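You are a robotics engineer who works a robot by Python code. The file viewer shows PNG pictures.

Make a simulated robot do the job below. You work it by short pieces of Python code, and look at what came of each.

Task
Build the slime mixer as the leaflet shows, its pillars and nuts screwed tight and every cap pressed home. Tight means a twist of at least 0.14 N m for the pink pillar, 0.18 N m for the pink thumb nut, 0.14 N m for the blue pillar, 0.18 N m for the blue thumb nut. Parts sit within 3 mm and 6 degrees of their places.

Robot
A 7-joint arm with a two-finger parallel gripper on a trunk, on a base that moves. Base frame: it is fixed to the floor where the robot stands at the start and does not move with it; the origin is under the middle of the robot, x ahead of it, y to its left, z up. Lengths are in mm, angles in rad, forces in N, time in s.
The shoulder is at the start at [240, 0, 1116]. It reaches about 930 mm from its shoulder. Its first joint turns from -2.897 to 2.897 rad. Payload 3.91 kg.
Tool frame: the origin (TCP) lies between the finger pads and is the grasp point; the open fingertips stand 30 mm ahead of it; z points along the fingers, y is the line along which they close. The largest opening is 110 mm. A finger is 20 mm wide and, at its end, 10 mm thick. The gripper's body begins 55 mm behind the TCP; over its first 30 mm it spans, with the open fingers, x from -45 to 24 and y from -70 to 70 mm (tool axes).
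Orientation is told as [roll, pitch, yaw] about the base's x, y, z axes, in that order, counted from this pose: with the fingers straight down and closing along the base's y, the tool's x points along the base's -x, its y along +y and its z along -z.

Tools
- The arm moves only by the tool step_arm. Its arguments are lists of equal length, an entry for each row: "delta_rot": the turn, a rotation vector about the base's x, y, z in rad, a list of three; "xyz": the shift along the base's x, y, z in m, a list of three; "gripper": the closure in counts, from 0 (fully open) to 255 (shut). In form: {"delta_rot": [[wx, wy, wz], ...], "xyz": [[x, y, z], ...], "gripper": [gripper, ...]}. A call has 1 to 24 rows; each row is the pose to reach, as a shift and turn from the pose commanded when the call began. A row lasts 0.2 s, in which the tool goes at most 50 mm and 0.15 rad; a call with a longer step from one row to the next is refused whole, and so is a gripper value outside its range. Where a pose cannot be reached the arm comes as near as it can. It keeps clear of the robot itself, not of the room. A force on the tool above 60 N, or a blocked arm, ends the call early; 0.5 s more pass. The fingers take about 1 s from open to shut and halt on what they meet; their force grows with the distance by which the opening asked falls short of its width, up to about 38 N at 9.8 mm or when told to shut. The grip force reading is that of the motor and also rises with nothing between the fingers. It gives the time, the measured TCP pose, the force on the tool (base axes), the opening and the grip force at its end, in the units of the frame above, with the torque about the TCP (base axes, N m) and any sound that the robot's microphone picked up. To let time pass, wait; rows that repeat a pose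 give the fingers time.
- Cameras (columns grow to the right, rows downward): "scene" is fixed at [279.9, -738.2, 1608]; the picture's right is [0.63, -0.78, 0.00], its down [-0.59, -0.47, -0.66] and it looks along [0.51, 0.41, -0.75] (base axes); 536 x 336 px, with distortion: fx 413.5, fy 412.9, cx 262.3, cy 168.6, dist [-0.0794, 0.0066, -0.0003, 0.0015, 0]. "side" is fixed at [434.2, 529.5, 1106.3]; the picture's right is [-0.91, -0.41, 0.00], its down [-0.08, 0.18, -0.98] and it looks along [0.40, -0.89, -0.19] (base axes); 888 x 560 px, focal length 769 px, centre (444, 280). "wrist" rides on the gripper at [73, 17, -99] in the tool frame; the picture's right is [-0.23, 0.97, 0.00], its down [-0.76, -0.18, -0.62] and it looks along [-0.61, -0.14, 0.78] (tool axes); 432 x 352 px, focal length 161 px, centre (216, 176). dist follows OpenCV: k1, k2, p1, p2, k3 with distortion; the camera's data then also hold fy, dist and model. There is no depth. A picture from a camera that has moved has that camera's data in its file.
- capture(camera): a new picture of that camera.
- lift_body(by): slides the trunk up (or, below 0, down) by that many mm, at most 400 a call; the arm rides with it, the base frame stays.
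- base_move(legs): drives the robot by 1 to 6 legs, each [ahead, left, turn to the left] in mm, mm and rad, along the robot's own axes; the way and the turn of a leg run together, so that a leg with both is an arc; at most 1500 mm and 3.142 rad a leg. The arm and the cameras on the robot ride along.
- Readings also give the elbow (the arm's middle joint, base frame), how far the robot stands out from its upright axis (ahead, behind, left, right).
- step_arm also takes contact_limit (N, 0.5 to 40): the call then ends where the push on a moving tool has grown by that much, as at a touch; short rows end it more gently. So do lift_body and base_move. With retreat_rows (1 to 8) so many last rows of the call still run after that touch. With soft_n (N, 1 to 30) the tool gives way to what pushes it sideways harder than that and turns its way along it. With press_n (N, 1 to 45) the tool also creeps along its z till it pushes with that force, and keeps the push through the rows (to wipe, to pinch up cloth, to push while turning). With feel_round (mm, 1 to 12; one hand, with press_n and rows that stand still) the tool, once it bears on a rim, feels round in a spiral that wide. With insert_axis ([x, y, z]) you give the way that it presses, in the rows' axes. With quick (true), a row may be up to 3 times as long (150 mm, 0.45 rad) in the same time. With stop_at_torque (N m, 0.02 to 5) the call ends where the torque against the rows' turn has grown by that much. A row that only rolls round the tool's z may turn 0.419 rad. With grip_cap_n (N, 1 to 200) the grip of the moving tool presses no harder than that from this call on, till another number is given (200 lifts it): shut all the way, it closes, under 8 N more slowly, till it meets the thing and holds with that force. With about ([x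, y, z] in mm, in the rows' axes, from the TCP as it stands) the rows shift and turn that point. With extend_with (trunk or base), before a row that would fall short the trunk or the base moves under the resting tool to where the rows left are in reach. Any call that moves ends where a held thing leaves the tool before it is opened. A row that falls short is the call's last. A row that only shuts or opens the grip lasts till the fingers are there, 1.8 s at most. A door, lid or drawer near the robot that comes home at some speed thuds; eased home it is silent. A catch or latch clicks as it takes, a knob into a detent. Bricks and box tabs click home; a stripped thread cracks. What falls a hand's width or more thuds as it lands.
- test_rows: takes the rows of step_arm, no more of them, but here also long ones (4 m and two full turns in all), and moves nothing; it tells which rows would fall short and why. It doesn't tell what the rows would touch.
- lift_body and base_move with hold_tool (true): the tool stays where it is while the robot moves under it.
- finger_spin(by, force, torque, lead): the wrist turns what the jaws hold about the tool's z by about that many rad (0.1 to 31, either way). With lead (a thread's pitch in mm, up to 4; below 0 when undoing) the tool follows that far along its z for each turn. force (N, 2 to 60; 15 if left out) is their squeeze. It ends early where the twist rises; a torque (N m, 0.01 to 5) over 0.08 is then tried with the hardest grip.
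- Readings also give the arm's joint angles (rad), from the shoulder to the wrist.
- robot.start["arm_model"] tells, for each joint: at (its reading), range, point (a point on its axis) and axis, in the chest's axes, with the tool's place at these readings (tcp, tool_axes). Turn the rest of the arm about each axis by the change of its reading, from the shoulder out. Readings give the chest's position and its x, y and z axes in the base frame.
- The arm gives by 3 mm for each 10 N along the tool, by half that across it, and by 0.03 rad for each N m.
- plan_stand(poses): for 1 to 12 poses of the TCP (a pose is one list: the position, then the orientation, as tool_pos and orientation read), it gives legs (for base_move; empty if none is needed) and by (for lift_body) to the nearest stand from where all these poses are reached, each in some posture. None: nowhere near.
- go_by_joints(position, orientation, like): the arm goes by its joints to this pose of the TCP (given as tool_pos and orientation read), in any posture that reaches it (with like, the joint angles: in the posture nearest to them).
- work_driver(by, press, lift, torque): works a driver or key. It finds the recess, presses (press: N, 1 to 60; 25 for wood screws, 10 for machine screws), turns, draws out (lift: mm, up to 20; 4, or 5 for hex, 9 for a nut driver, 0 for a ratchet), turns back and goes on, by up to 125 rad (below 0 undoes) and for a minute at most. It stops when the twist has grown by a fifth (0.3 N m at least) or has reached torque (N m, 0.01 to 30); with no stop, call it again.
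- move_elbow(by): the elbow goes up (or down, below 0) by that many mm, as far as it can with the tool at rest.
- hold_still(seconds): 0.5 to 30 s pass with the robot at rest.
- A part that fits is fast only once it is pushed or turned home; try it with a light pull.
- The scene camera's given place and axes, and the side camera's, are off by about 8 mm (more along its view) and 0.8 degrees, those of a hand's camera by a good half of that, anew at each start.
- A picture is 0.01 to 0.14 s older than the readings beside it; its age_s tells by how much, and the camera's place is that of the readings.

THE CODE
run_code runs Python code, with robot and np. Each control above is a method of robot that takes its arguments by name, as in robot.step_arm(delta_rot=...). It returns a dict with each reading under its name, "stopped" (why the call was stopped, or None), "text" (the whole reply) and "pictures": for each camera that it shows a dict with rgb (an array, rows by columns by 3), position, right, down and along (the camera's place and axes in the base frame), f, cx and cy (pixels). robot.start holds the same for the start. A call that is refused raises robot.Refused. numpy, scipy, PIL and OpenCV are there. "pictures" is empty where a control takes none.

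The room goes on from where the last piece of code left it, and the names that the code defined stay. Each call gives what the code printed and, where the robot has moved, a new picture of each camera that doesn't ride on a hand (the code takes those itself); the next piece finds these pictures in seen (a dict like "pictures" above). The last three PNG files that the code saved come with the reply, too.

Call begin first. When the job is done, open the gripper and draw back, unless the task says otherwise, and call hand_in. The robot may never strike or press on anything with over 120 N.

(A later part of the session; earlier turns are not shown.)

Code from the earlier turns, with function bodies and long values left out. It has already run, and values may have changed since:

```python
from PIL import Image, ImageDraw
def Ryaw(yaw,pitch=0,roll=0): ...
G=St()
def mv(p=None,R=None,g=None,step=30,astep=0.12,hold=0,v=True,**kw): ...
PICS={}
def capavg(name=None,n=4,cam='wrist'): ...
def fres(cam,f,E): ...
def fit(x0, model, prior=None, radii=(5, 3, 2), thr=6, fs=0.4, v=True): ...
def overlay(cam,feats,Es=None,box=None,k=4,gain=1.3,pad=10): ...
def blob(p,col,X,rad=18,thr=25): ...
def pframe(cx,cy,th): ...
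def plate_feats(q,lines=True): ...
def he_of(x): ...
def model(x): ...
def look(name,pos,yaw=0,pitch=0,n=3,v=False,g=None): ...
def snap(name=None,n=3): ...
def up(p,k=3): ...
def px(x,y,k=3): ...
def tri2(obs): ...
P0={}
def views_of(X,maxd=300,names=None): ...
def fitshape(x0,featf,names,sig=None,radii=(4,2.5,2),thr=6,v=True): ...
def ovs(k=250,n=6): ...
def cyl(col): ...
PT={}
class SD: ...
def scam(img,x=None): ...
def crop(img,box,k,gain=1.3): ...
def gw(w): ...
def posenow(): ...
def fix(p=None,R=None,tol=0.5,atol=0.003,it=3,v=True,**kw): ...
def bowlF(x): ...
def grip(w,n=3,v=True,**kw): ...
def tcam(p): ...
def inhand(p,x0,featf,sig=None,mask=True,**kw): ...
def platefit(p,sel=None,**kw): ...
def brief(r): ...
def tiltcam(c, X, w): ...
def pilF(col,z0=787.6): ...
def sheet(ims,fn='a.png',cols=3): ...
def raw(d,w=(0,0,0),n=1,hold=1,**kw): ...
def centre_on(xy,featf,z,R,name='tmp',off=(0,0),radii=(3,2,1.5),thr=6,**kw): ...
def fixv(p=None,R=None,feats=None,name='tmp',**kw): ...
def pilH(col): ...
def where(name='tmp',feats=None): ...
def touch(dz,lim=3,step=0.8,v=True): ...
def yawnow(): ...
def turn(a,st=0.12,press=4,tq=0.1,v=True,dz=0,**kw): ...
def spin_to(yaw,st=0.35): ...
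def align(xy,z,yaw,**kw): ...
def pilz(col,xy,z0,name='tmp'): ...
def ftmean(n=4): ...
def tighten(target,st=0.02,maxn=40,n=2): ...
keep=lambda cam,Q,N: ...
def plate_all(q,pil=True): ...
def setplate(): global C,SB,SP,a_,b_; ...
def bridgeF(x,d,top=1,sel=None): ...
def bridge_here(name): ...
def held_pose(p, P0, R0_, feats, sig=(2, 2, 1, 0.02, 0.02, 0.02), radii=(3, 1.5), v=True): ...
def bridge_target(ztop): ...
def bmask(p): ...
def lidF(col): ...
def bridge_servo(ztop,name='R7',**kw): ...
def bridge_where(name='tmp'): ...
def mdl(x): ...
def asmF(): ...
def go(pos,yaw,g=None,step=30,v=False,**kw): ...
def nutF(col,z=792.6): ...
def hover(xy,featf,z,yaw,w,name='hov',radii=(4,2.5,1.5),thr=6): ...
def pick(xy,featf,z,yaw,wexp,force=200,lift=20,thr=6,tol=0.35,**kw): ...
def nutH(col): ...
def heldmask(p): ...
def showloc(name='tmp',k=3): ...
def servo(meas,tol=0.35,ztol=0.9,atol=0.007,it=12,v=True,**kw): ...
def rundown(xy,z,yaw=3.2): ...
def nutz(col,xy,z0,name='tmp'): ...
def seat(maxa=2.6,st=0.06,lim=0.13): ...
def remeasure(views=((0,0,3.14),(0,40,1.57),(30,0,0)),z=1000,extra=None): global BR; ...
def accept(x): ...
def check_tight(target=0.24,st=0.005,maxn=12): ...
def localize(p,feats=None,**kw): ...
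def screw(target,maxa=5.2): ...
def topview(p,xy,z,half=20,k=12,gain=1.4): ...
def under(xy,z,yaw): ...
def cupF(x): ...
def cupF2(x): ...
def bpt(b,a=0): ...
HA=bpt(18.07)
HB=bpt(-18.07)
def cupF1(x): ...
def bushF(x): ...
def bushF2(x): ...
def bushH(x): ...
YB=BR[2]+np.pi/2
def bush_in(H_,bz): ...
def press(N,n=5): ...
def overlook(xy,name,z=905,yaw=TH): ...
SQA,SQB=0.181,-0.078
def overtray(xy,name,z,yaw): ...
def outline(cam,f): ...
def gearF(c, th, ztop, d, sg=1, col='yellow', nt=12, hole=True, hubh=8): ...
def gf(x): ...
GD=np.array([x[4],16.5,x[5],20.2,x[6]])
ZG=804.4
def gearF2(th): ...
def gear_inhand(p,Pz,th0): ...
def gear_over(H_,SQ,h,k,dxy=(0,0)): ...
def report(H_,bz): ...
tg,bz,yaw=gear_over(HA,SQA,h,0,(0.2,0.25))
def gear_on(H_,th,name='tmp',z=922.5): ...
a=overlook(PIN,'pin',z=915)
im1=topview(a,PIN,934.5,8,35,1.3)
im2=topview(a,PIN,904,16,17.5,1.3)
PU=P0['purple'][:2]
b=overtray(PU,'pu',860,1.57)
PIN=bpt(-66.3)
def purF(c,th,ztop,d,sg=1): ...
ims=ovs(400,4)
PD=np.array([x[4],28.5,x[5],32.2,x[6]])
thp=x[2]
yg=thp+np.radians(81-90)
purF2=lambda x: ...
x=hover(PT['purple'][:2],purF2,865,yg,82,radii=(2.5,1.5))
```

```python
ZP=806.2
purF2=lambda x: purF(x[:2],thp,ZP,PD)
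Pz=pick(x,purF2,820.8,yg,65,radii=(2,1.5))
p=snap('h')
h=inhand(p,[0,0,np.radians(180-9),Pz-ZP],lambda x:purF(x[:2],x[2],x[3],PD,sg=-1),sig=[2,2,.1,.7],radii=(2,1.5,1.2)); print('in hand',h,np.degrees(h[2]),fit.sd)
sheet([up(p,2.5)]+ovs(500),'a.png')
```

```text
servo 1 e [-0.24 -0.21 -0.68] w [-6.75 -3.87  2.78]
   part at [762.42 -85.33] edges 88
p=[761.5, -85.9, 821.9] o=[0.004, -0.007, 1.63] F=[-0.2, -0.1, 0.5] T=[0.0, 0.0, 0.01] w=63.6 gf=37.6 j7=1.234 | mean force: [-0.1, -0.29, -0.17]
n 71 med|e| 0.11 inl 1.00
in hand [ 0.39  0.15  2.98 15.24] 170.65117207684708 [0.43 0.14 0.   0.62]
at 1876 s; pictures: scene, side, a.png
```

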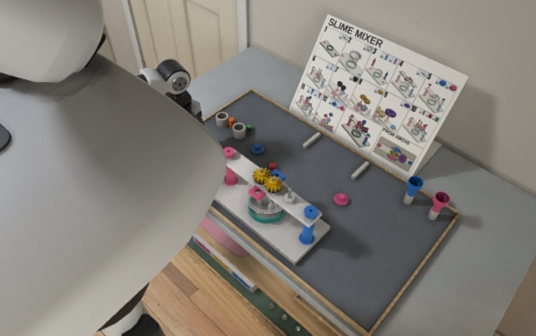

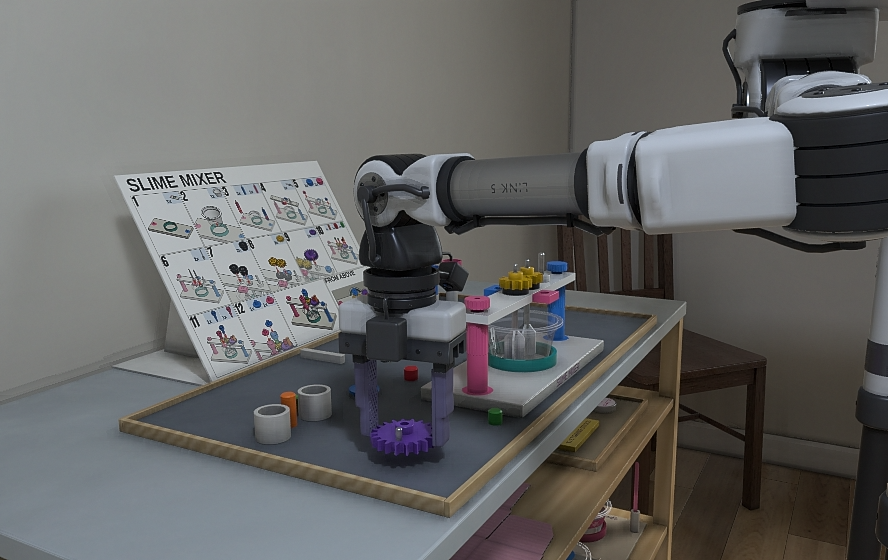

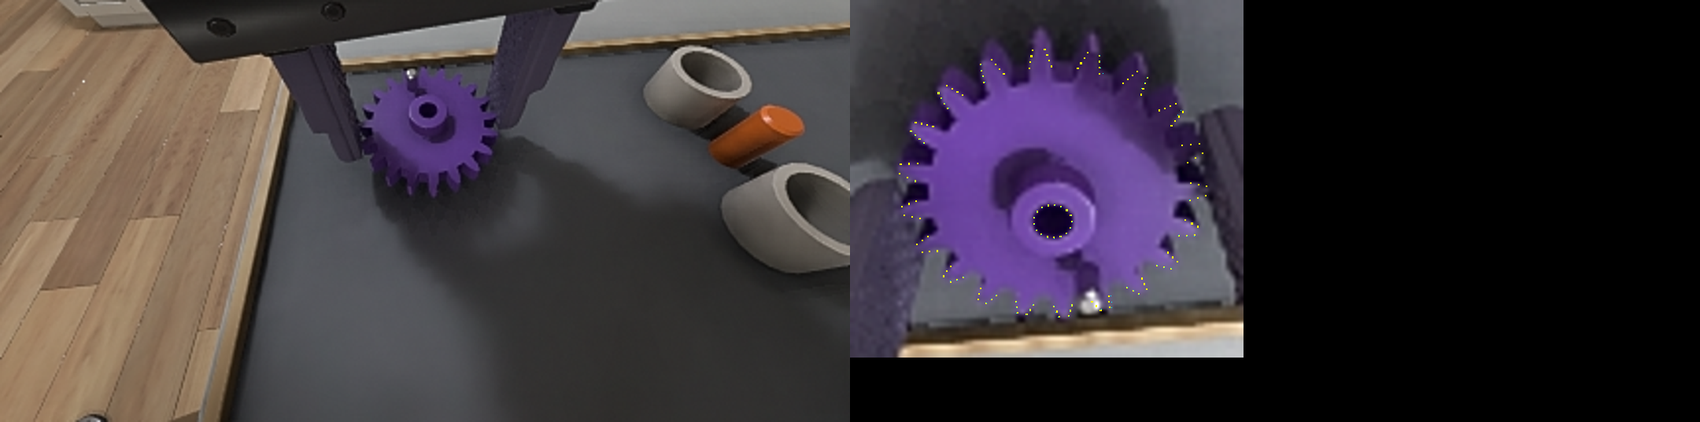

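```python
print(PD,GD)
print(brief(G.last)); print(PT)
p=snap('now',3)
s=capavg(None,2,'side'); sc=capavg(None,2,'scene')
sheet([up(p,2),Image.fromarray(np.clip(s['rgb'],0,255).astype(np.uint8)),Image.fromarray(np.clip(sc['rgb'],0,255).astype(np.uint8))],'a.png',2)
```

```text
[ 3.88 28.5   2.16 32.2   1.05] [ 2.95 16.5   2.17 20.2   1.16]
p=[762.1, -85.7, 842.6] o=[0.002, -0.007, 1.63] F=[-0.3, -0.7, -0.1] T=[0.0, -0.01, -0.02] w=63.6 gf=37.6 j7=1.232
{'ppil': array([1061.47,  -94.03,  789.58,  872.77,   11.87]), 'bpil': array([ 833.22, -216.62,  788.35,  871.85,   11.92]), 'green1': array([ 943.43, -158.8 ,  787.67,  802.53,    6.84]), 'green2': array([ 716.36, -207.69,  787.02,  801.13,    6.93]), 'orange': array([ 917.56, -114.92,  789.77,  823.14,    7.61]), 'red': array([ 867.48, -305.12,  787.25,  801.92,    8.53]), 'bnut': array([ 859.59, -563.07,  792.68,  802.  ,   13.91]), 'pnut': array([1007.  , -578.13,  792.55,  801.7 ,   14.07]), 'bowl': array([ 877.96, -674.38,  842.14,   54.63]), 'plid': array([ 888.92, -505.32,  793.06,  795.7 ,   18.05]), 'blid': array([ 893.33, -231.51,  793.33,  795.27,   18.04]), 'cup1': array([914.25, -80.78, 817.17,  18.04,  13.89]), 'cup2': array([ 908.82, -150.93,  819.24,   17.82,   13.97]), 'black1': array([1023.77, -155.58,  797.33,  807.16,   16.63,    4.11]), 'black2': array([ 732.16, -676.35,  797.62,  805.13,   17.02,    4.38]), 'yel1': array([ 909.52, -388.37,   -0.03,  804.21,    2.89,    2.17,    1.16]), 'yel2': array([ 740.89, -594.75,    0.54,  804.48]), 'purple': array([762.64, -85.18,   1.79, 807.63,   3.88,   2.16,   1.05])}
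at 1876 s; pictures: a.png
```

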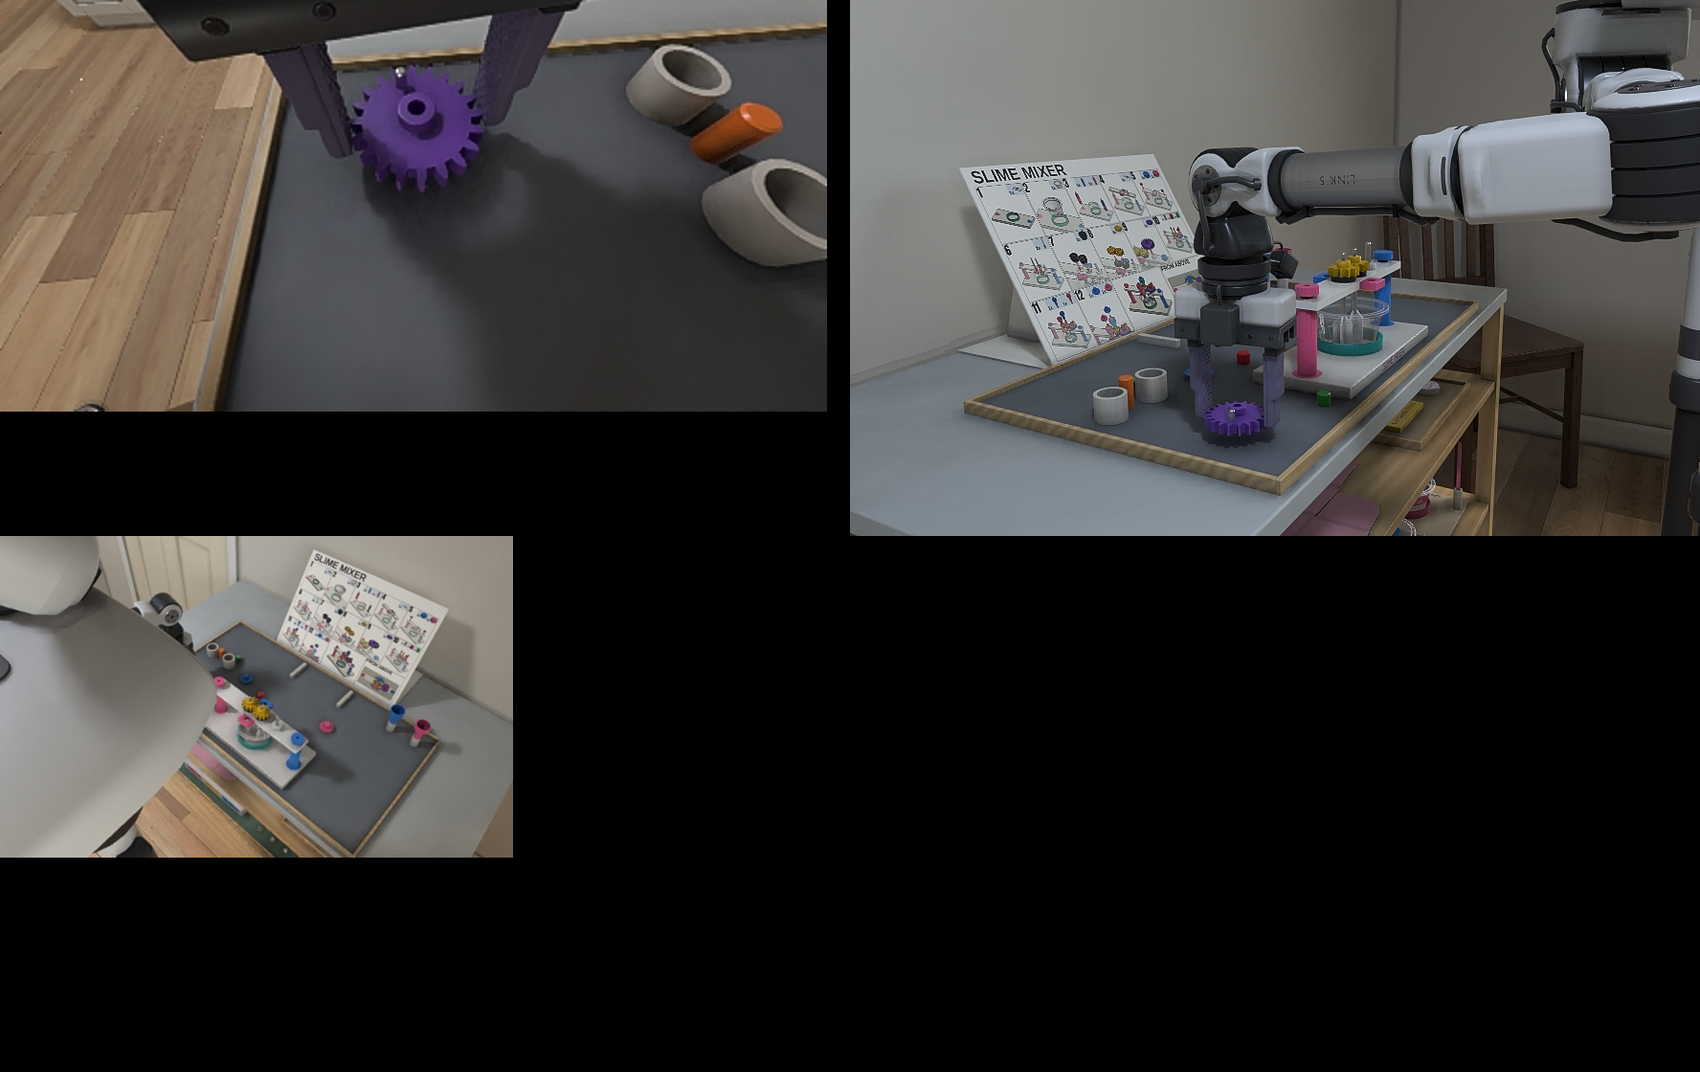

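```python
PIN=bpt(-66.3); print(PIN)
bz=h[3]+17
G.held=[(h[0],h[1],h[3]+8,32.5),(h[0],h[1],bz,32.5),(h[0],h[1],h[3]-7,22)]
mv([G.p[0],G.p[1],1005],step=20,hold=1)
yawP=np.radians(-86.2-180+np.degrees(h[2])+360); print(np.degrees(yawP))
RP=Ryaw(yawP); tgt=PIN-(RP@[h[0],h[1],0])[:2]
r=go([tgt[0],tgt[1],1005],yawP,step=25); print(brief(r))
p=snap('pp',3)
x=inhand(p,h,lambda x:purF(x[:2],x[2],x[3],PD,sg=-1),sig=[1,1,.1,1],radii=(2.5,1.5)); print(x,h)
report(PIN,bz)
s=capavg(None,2,'side')
sheet([up(p,2),crop(s['rgb'],(420,150,620,380),3)],'a.png',2)
```

```text
[ 741.71 -446.49]
p=[760.4, -86.0, 1008.0] o=[0.002, -0.007, 1.63] F=[-0.6, -0.2, 0.0] T=[-0.01, -0.04, -0.02] w=63.6 gf=38.6 j7=1.232  err [-2.02 -0.67  3.  ]
264.4511720768471
p=[740.6, -448.2, 1005.0] o=[0.003, -0.001, -1.671] F=[-0.1, 0.1, -0.6] T=[-0.02, 0.01, -0.04] w=63.6 gf=38.4 j7=-2.845
n 76 med|e| 0.19 inl 0.95
[ 0.28  0.19  2.98 15.76] [ 0.39  0.15  2.98 15.24]
   off [-0.75 -1.18] bottom z 973.1852815835242
at 1885 s; pictures: scene, side, a.png
```

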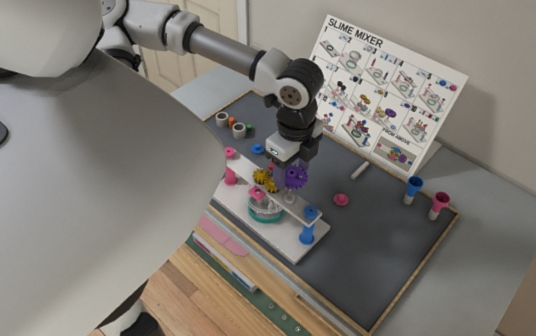

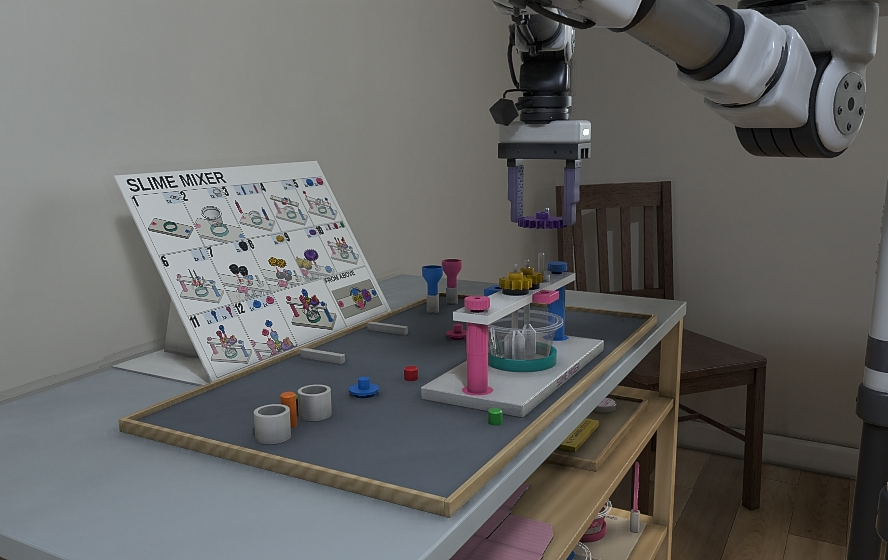

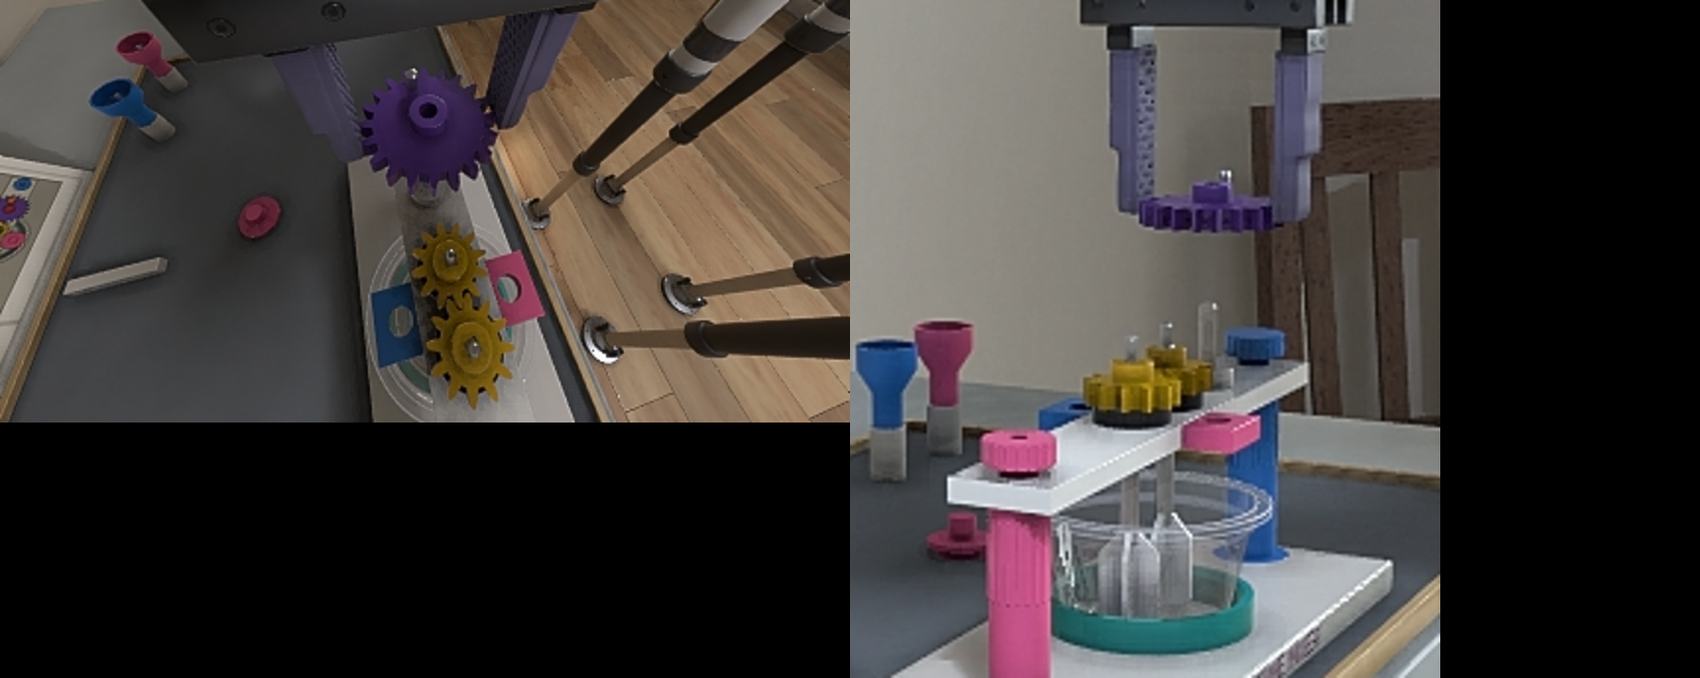

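```python
h=(np.array(h)+x)/2; bz=h[3]+17
tgt=PIN-(RP@[h[0],h[1],0])[:2]
r=mv([tgt[0],tgt[1],941+bz],RP,step=8,hold=1,contact_limit=3)
fixv([tgt[0],tgt[1],938.5+bz],RP,tol=0.3,contact_limit=3)
print(brief(G.last)); report(tgt,bz)
p=snap('pp',3); localize(p)
s=capavg(None,4,'side')
sheet([up(p,2),crop(s['rgb'],(490,210,600,310),7)]+ovs(3,1),'a.png',2)
```

```text
p=[740.9, -447.5, 975.8] o=[0.001, -0.001, -1.671] F=[0.0, -0.4, 0.4] T=[0.01, 0.0, -0.03] w=63.6 gf=37.6 j7=-2.866  err [-0.61 -0.7   2.3 ]
   servo 2 e [-0.13  0.08  0.46] w [1.37 1.42 0.85]
p=[741.4, -447.1, 971.4] o=[0.001, -0.001, -1.671] F=[0.8, -1.0, -0.5] T=[-0.02, -0.01, 0.02] w=63.6 gf=37.8 j7=-2.869
   off [ 0.13 -0.09] bottom z 938.0373956980605
n 296 med|e| 0.17 inl 0.96
  loc [ 0.36 -0.03 -0.23  0.16  0.81  0.5 ]
at 1888 s; pictures: scene, side, a.png
```

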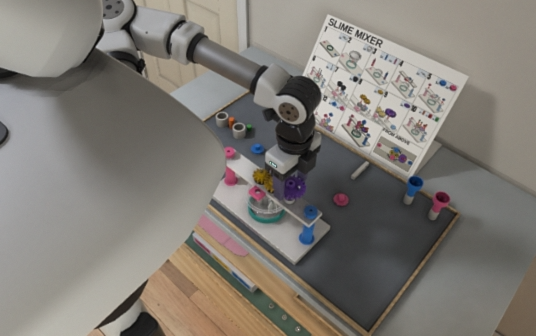

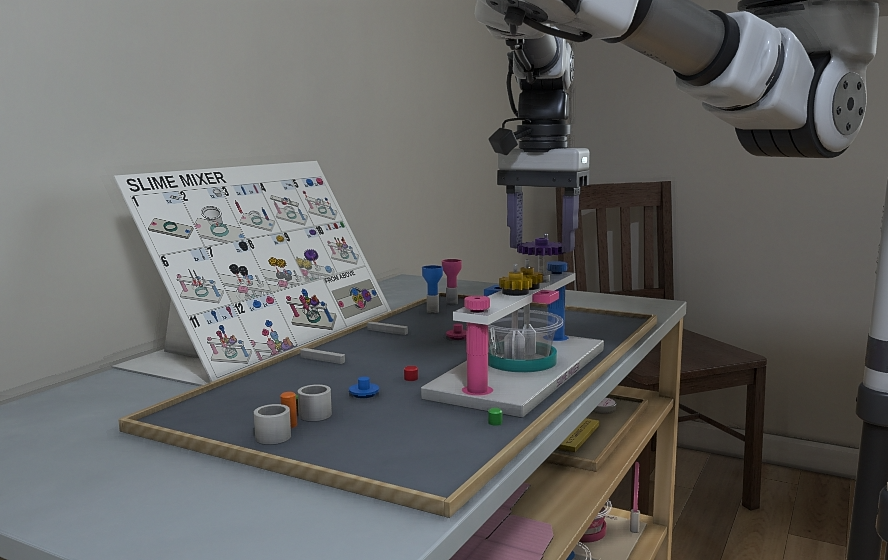

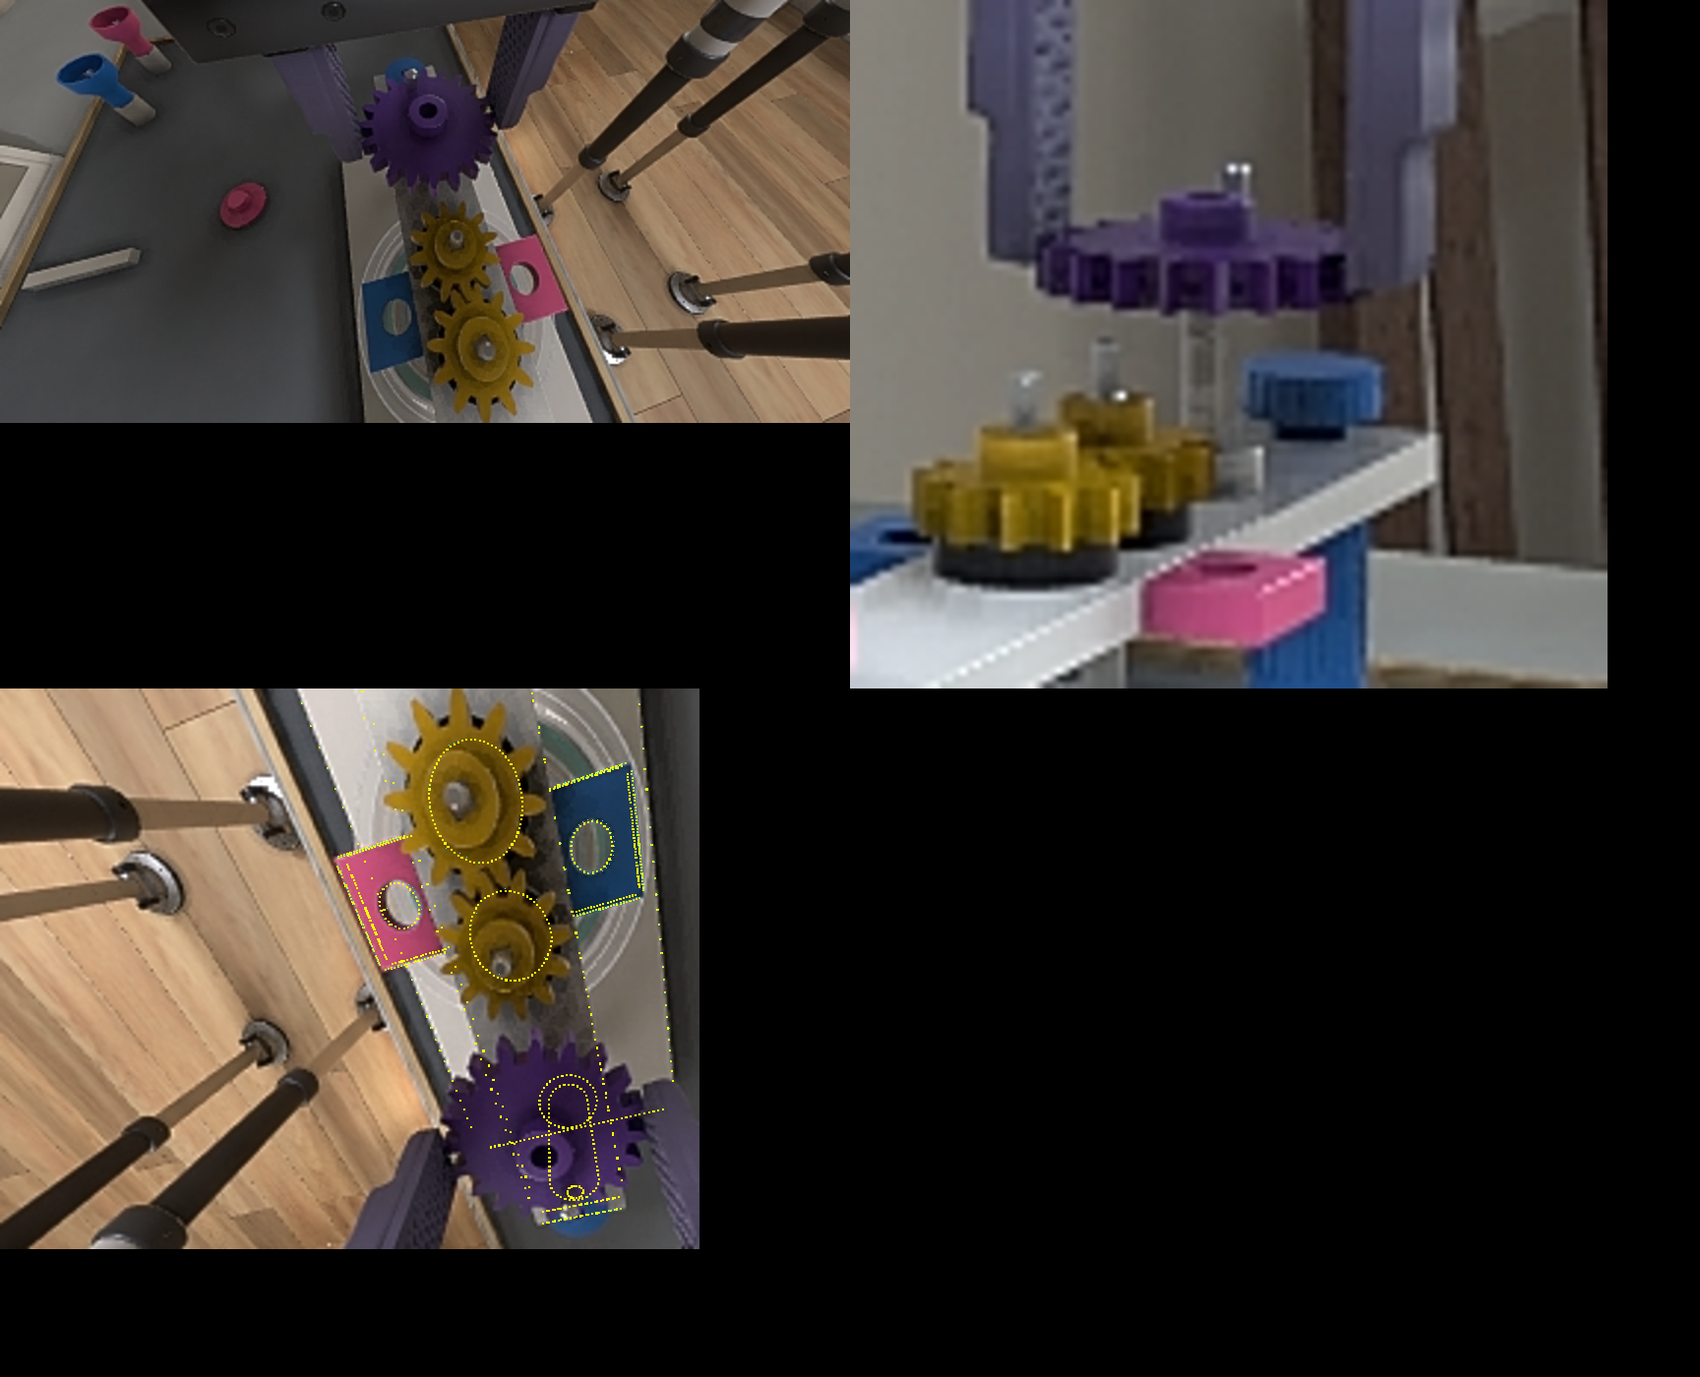

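```python
r=touch(9,lim=2.5,step=0.7); z=report(tgt,bz)
if not r['stopped']:
    r=touch(z-915.5,lim=2.5,step=0.8); z=report(tgt,bz)
p=snap('pp',3)
s=capavg(None,4,'side')
sheet([up(p,2),crop(s['rgb'],(490,210,600,310),7)],'a.png',2)
```

```text
p=[741.0, -447.2, 960.9] o=[0.003, -0.001, -1.671] F=[0.5, 0.0, -0.3] T=[0.02, 0.0, -0.03] w=63.6 gf=38.5 j7=-2.876
   off [0.35 0.11] bottom z 927.9788208455603
p=[742.1, -445.6, 958.5] o=[0.001, -0.001, -1.671] F=[-0.5, -0.1, -1.2] T=[0.02, 0.01, 0.03] w=63.6 gf=38.3 j7=-2.88 | stopped in row 6: the force on the tool changed by as much as was asked
   off [0.57 0.1 ] bottom z 925.1323638972572
at 1893 s; pictures: scene, side, a.png
```

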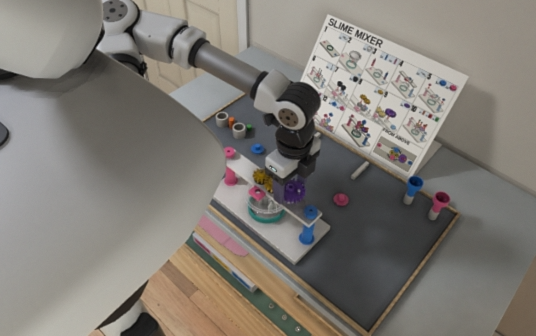

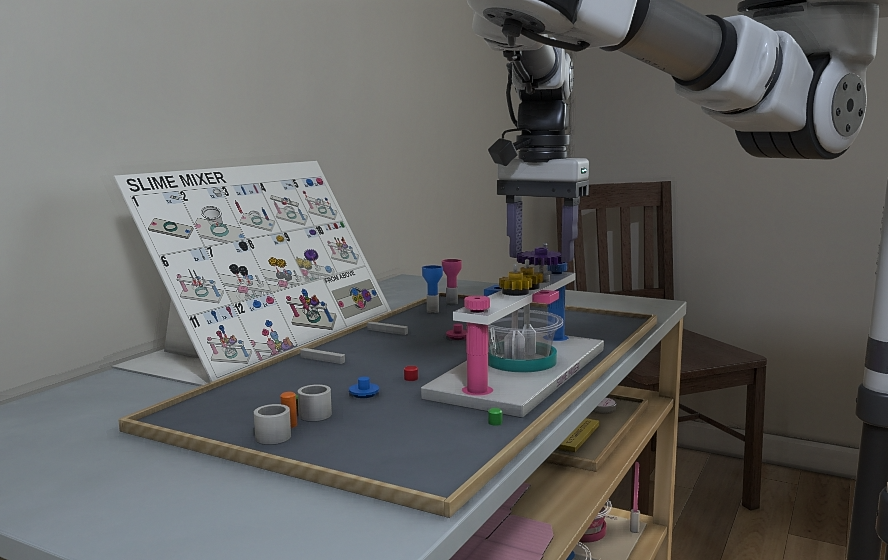

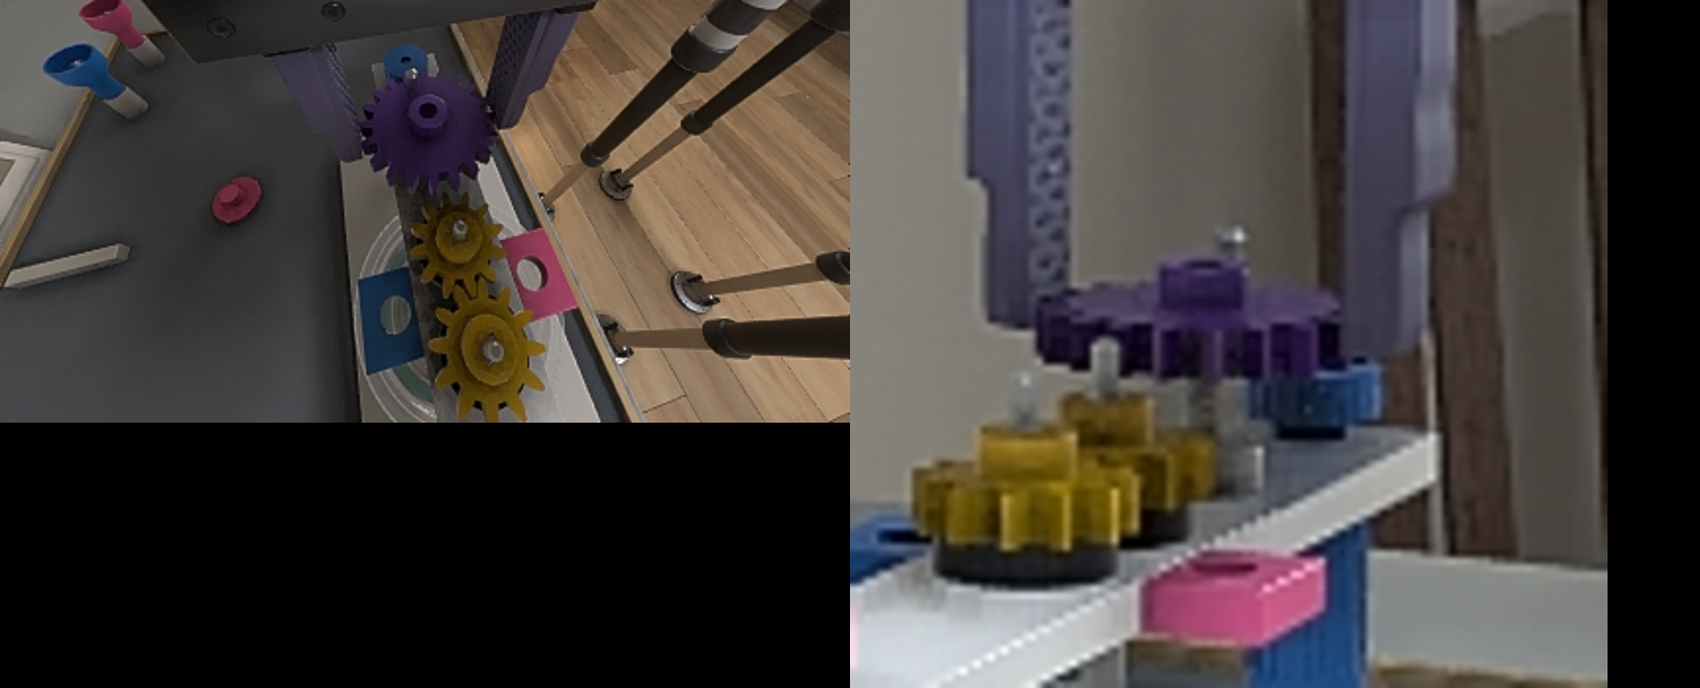

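```python
fixv([tgt[0],tgt[1],925+bz],RP,tol=0.3,contact_limit=3); print(brief(G.last))
z=report(tgt,bz)
r=touch(z-916,lim=3,step=0.8); z=report(tgt,bz)
p=snap('pp',4); localize(p,v=False)
xb=gear_on(HB,np.radians(-4.06),'pp')
s=capavg(None,4,'side')
sheet([up(p,2),crop(s['rgb'],(490,210,600,310),7),Image.fromarray(topview(p,bpt(-40),914,30,12))],'a.png',2)
```

```text
servo 2 e [-0.16 -0.06 -0.04] w [0.15 2.17 0.93]
p=[741.7, -445.7, 958.4] o=[0.003, 0.0, -1.671] F=[0.2, 2.5, -0.3] T=[0.04, -0.01, -0.02] w=63.6 gf=38.1 j7=-2.882
   off [0.16 0.05] bottom z 925.019947052666
p=[742.8, -446.9, 948.7] o=[0.001, -0.001, -1.671] F=[-0.7, 0.3, -0.8] T=[0.02, 0.01, 0.0] w=63.6 gf=38.0 j7=-2.887
   off [0.49 0.23] bottom z 916.2271154454303
n 40 med|e| 0.19 inl 1.00
   gear [0.16 0.27] -4.07439697920213 922.0453636739298
at 1897 s; pictures: scene, side, a.png
```

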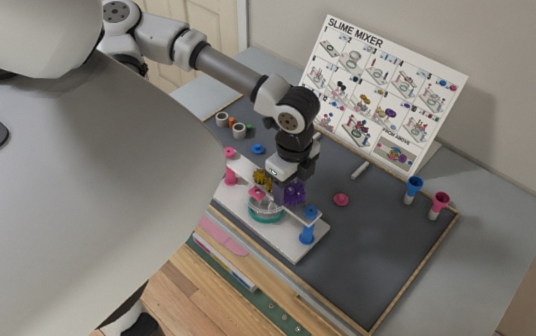

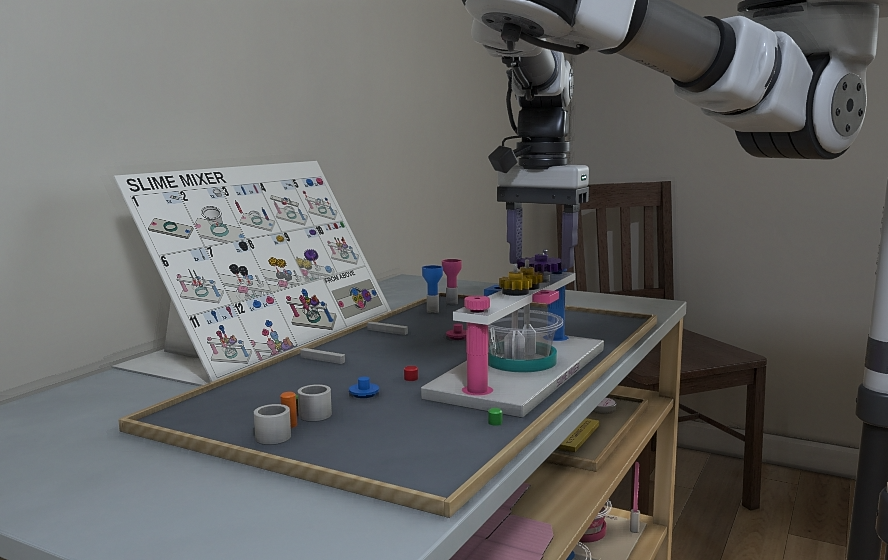

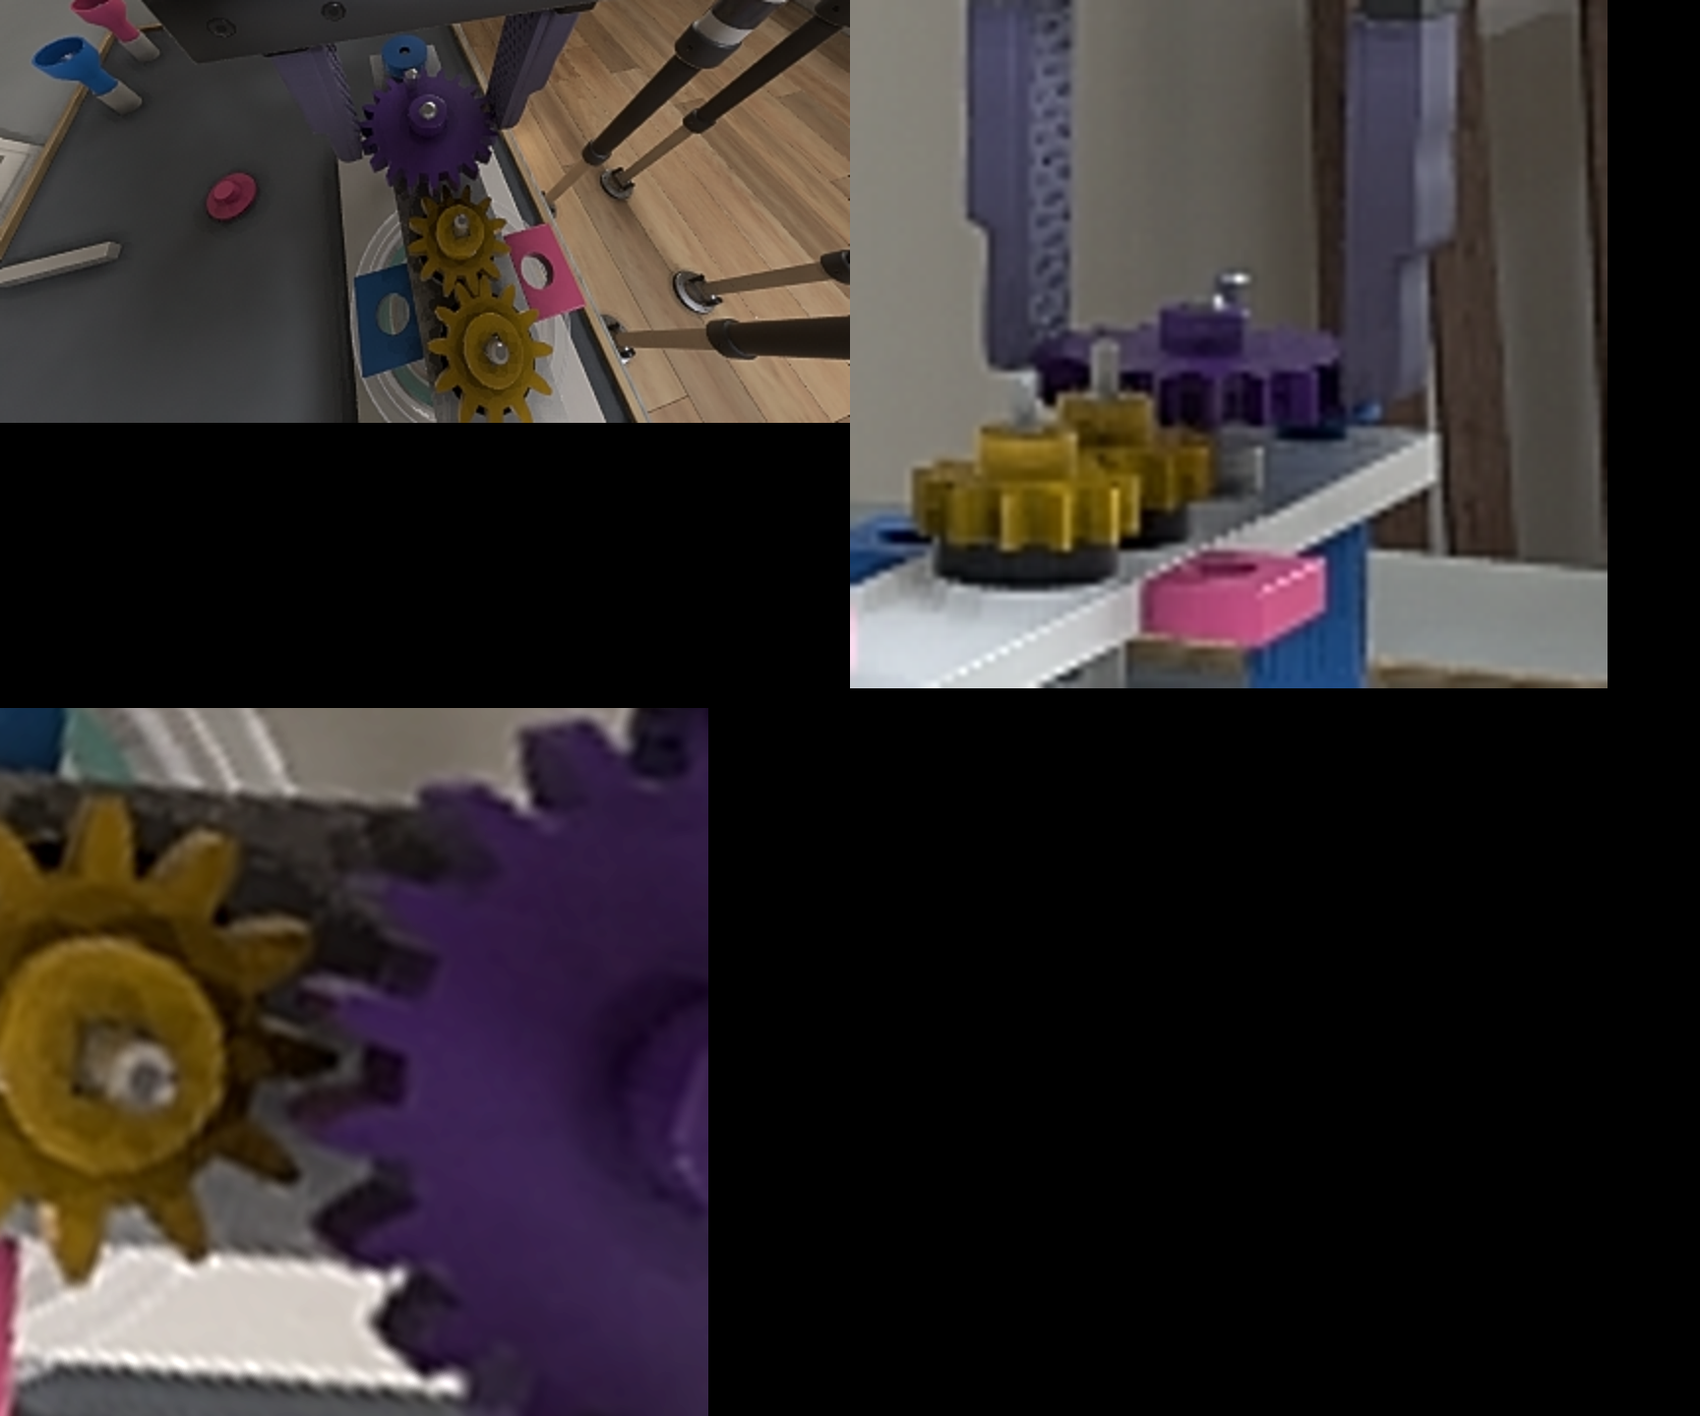

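```python
for i in range(4):
    r=touch(max(z-902.5,2),lim=3.5,step=0.7); z=report(tgt,bz)
    if z<905.5: break
p=snap('pp',4); localize(p,v=False)
s=capavg(None,4,'side')
sheet([up(p,2),crop(s['rgb'],(490,210,600,310),7)],'a.png',2)
```

```text
p=[741.8, -446.7, 941.9] o=[0.003, -0.001, -1.671] F=[0.7, 1.5, -0.6] T=[0.01, 0.01, 0.03] w=63.6 gf=37.7 j7=-2.894 | stopped in row 13: the force on the tool changed by as much as was asked
   off [0.15 0.18] bottom z 908.9650837819474
p=[741.4, -447.1, 940.7] o=[0.003, -0.001, -1.671] F=[-1.2, -0.5, 0.7] T=[0.02, -0.01, 0.0] w=63.6 gf=38.4 j7=-2.892 | stopped in row 6: the force on the tool changed by as much as was asked
   off [0.43 0.18] bottom z 908.2209577879319
p=[741.1, -447.1, 940.7] o=[0.003, -0.001, -1.671] F=[1.6, 1.0, 0.0] T=[0.0, 0.02, 0.0] w=63.6 gf=37.7 j7=-2.894 | stopped in row 3: the force on the tool changed by as much as was asked
   off [0.14 0.16] bottom z 908.1424564053664
p=[741.1, -447.1, 940.7] o=[0.003, -0.001, -1.671] F=[0.1, 0.5, 0.8] T=[0.01, -0.02, -0.03] w=63.6 gf=38.2 j7=-2.894 | stopped in row 4: the force on the tool changed by as much as was asked
   off [0.16 0.16] bottom z 908.135263971582
at 1904 s; pictures: scene, side, a.png
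```

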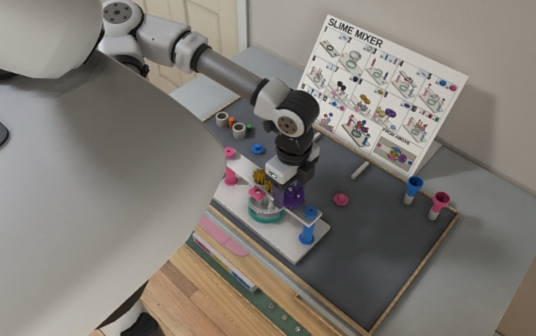

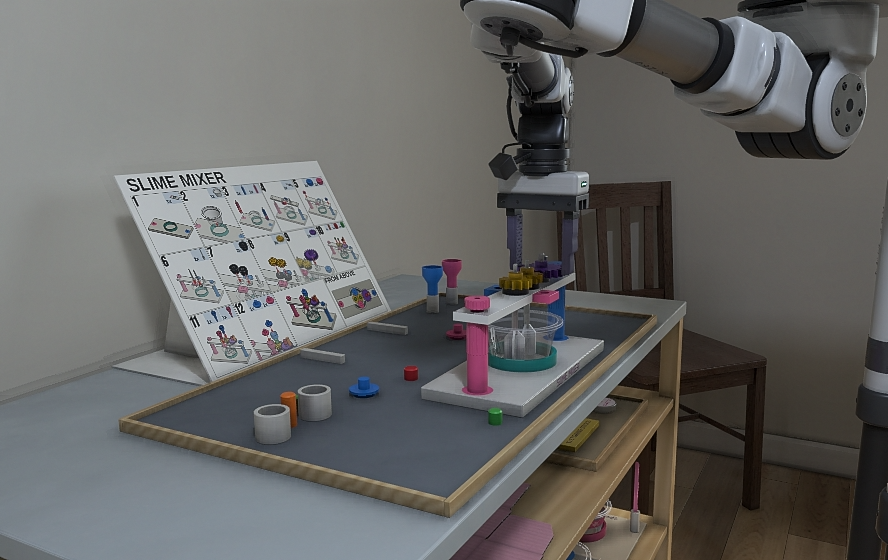

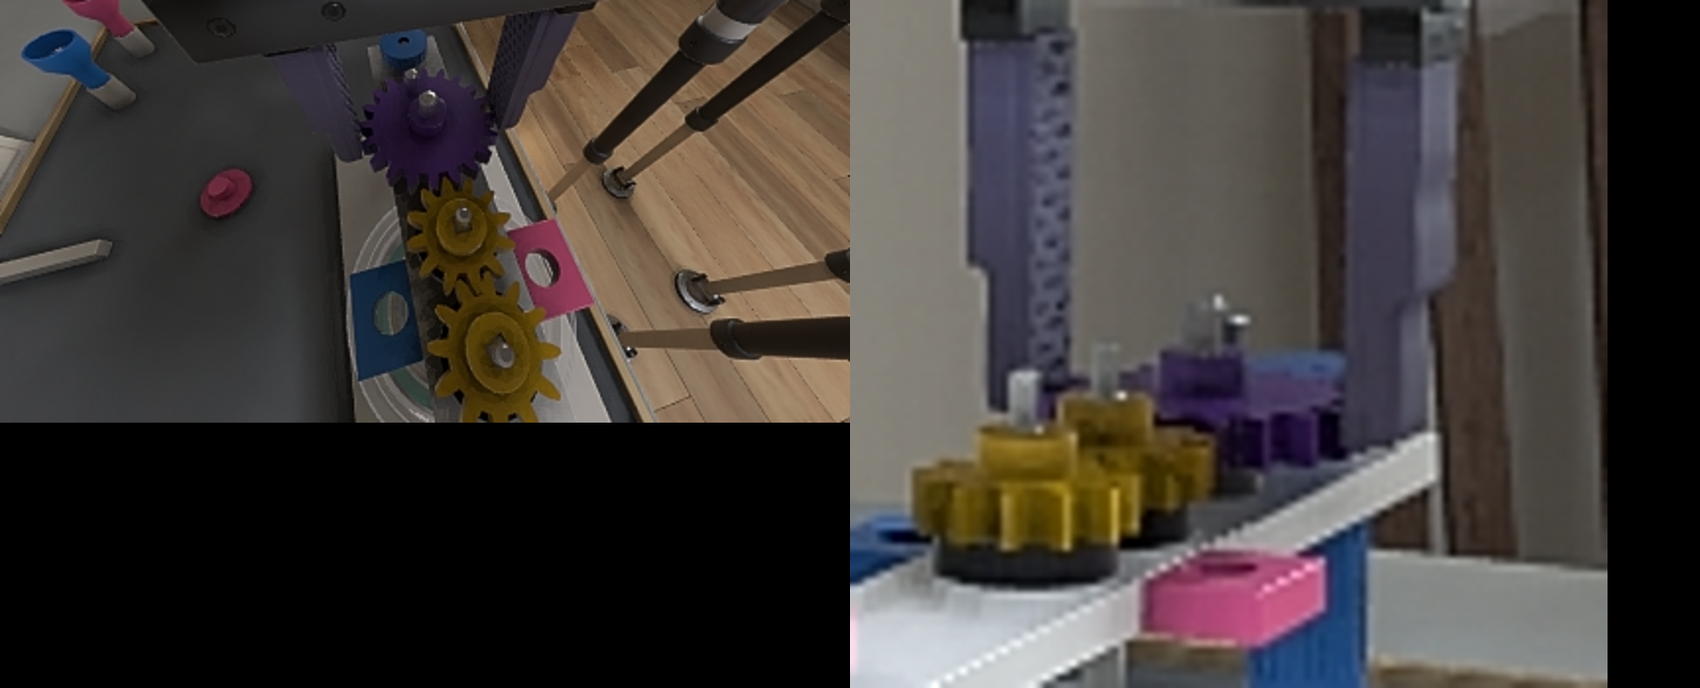

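```python
grip(76,n=4); G.held=None
r=mv(G.p+[0,0,25],step=4,hold=1,contact_limit=4)
go([G.p[0],G.p[1],1000],yawP-0.2)
p=overlook(PIN,'pur1',z=965,yaw=YB+np.pi*0)   # camera straight above the pin
print(brief(G.last))
s=capavg(None,4,'side')
sheet([up(p,2),crop(s['rgb'],(490,210,600,310),7),Image.fromarray(topview(p,PIN,916,45,9))],'a.png',2)
```

```text
p=[739.8, -447.3, 940.3] o=[0.003, -0.001, -1.671] F=[0.2, -0.4, 0.3] T=[-0.03, 0.02, -0.03] w=76.6 gf=0.0 j7=-2.897 | mean force: [0.21, 0.23, 0.25]
p=[740.6, -448.1, 965.6] o=[0.001, -0.001, -1.671] F=[-0.5, -0.7, -0.7] T=[-0.03, -0.02, 0.0] w=76.6 gf=0.1 j7=-2.875  err [-0.5 -1.  -0.1]
p=[765.7, -375.1, 964.5] o=[0.005, 0.0, 1.489] F=[-0.1, -0.5, -0.4] T=[0.0, -0.05, 0.02] w=76.6 gf=0.1 j7=0.463
at 1916 s; pictures: scene, side, a.png
```

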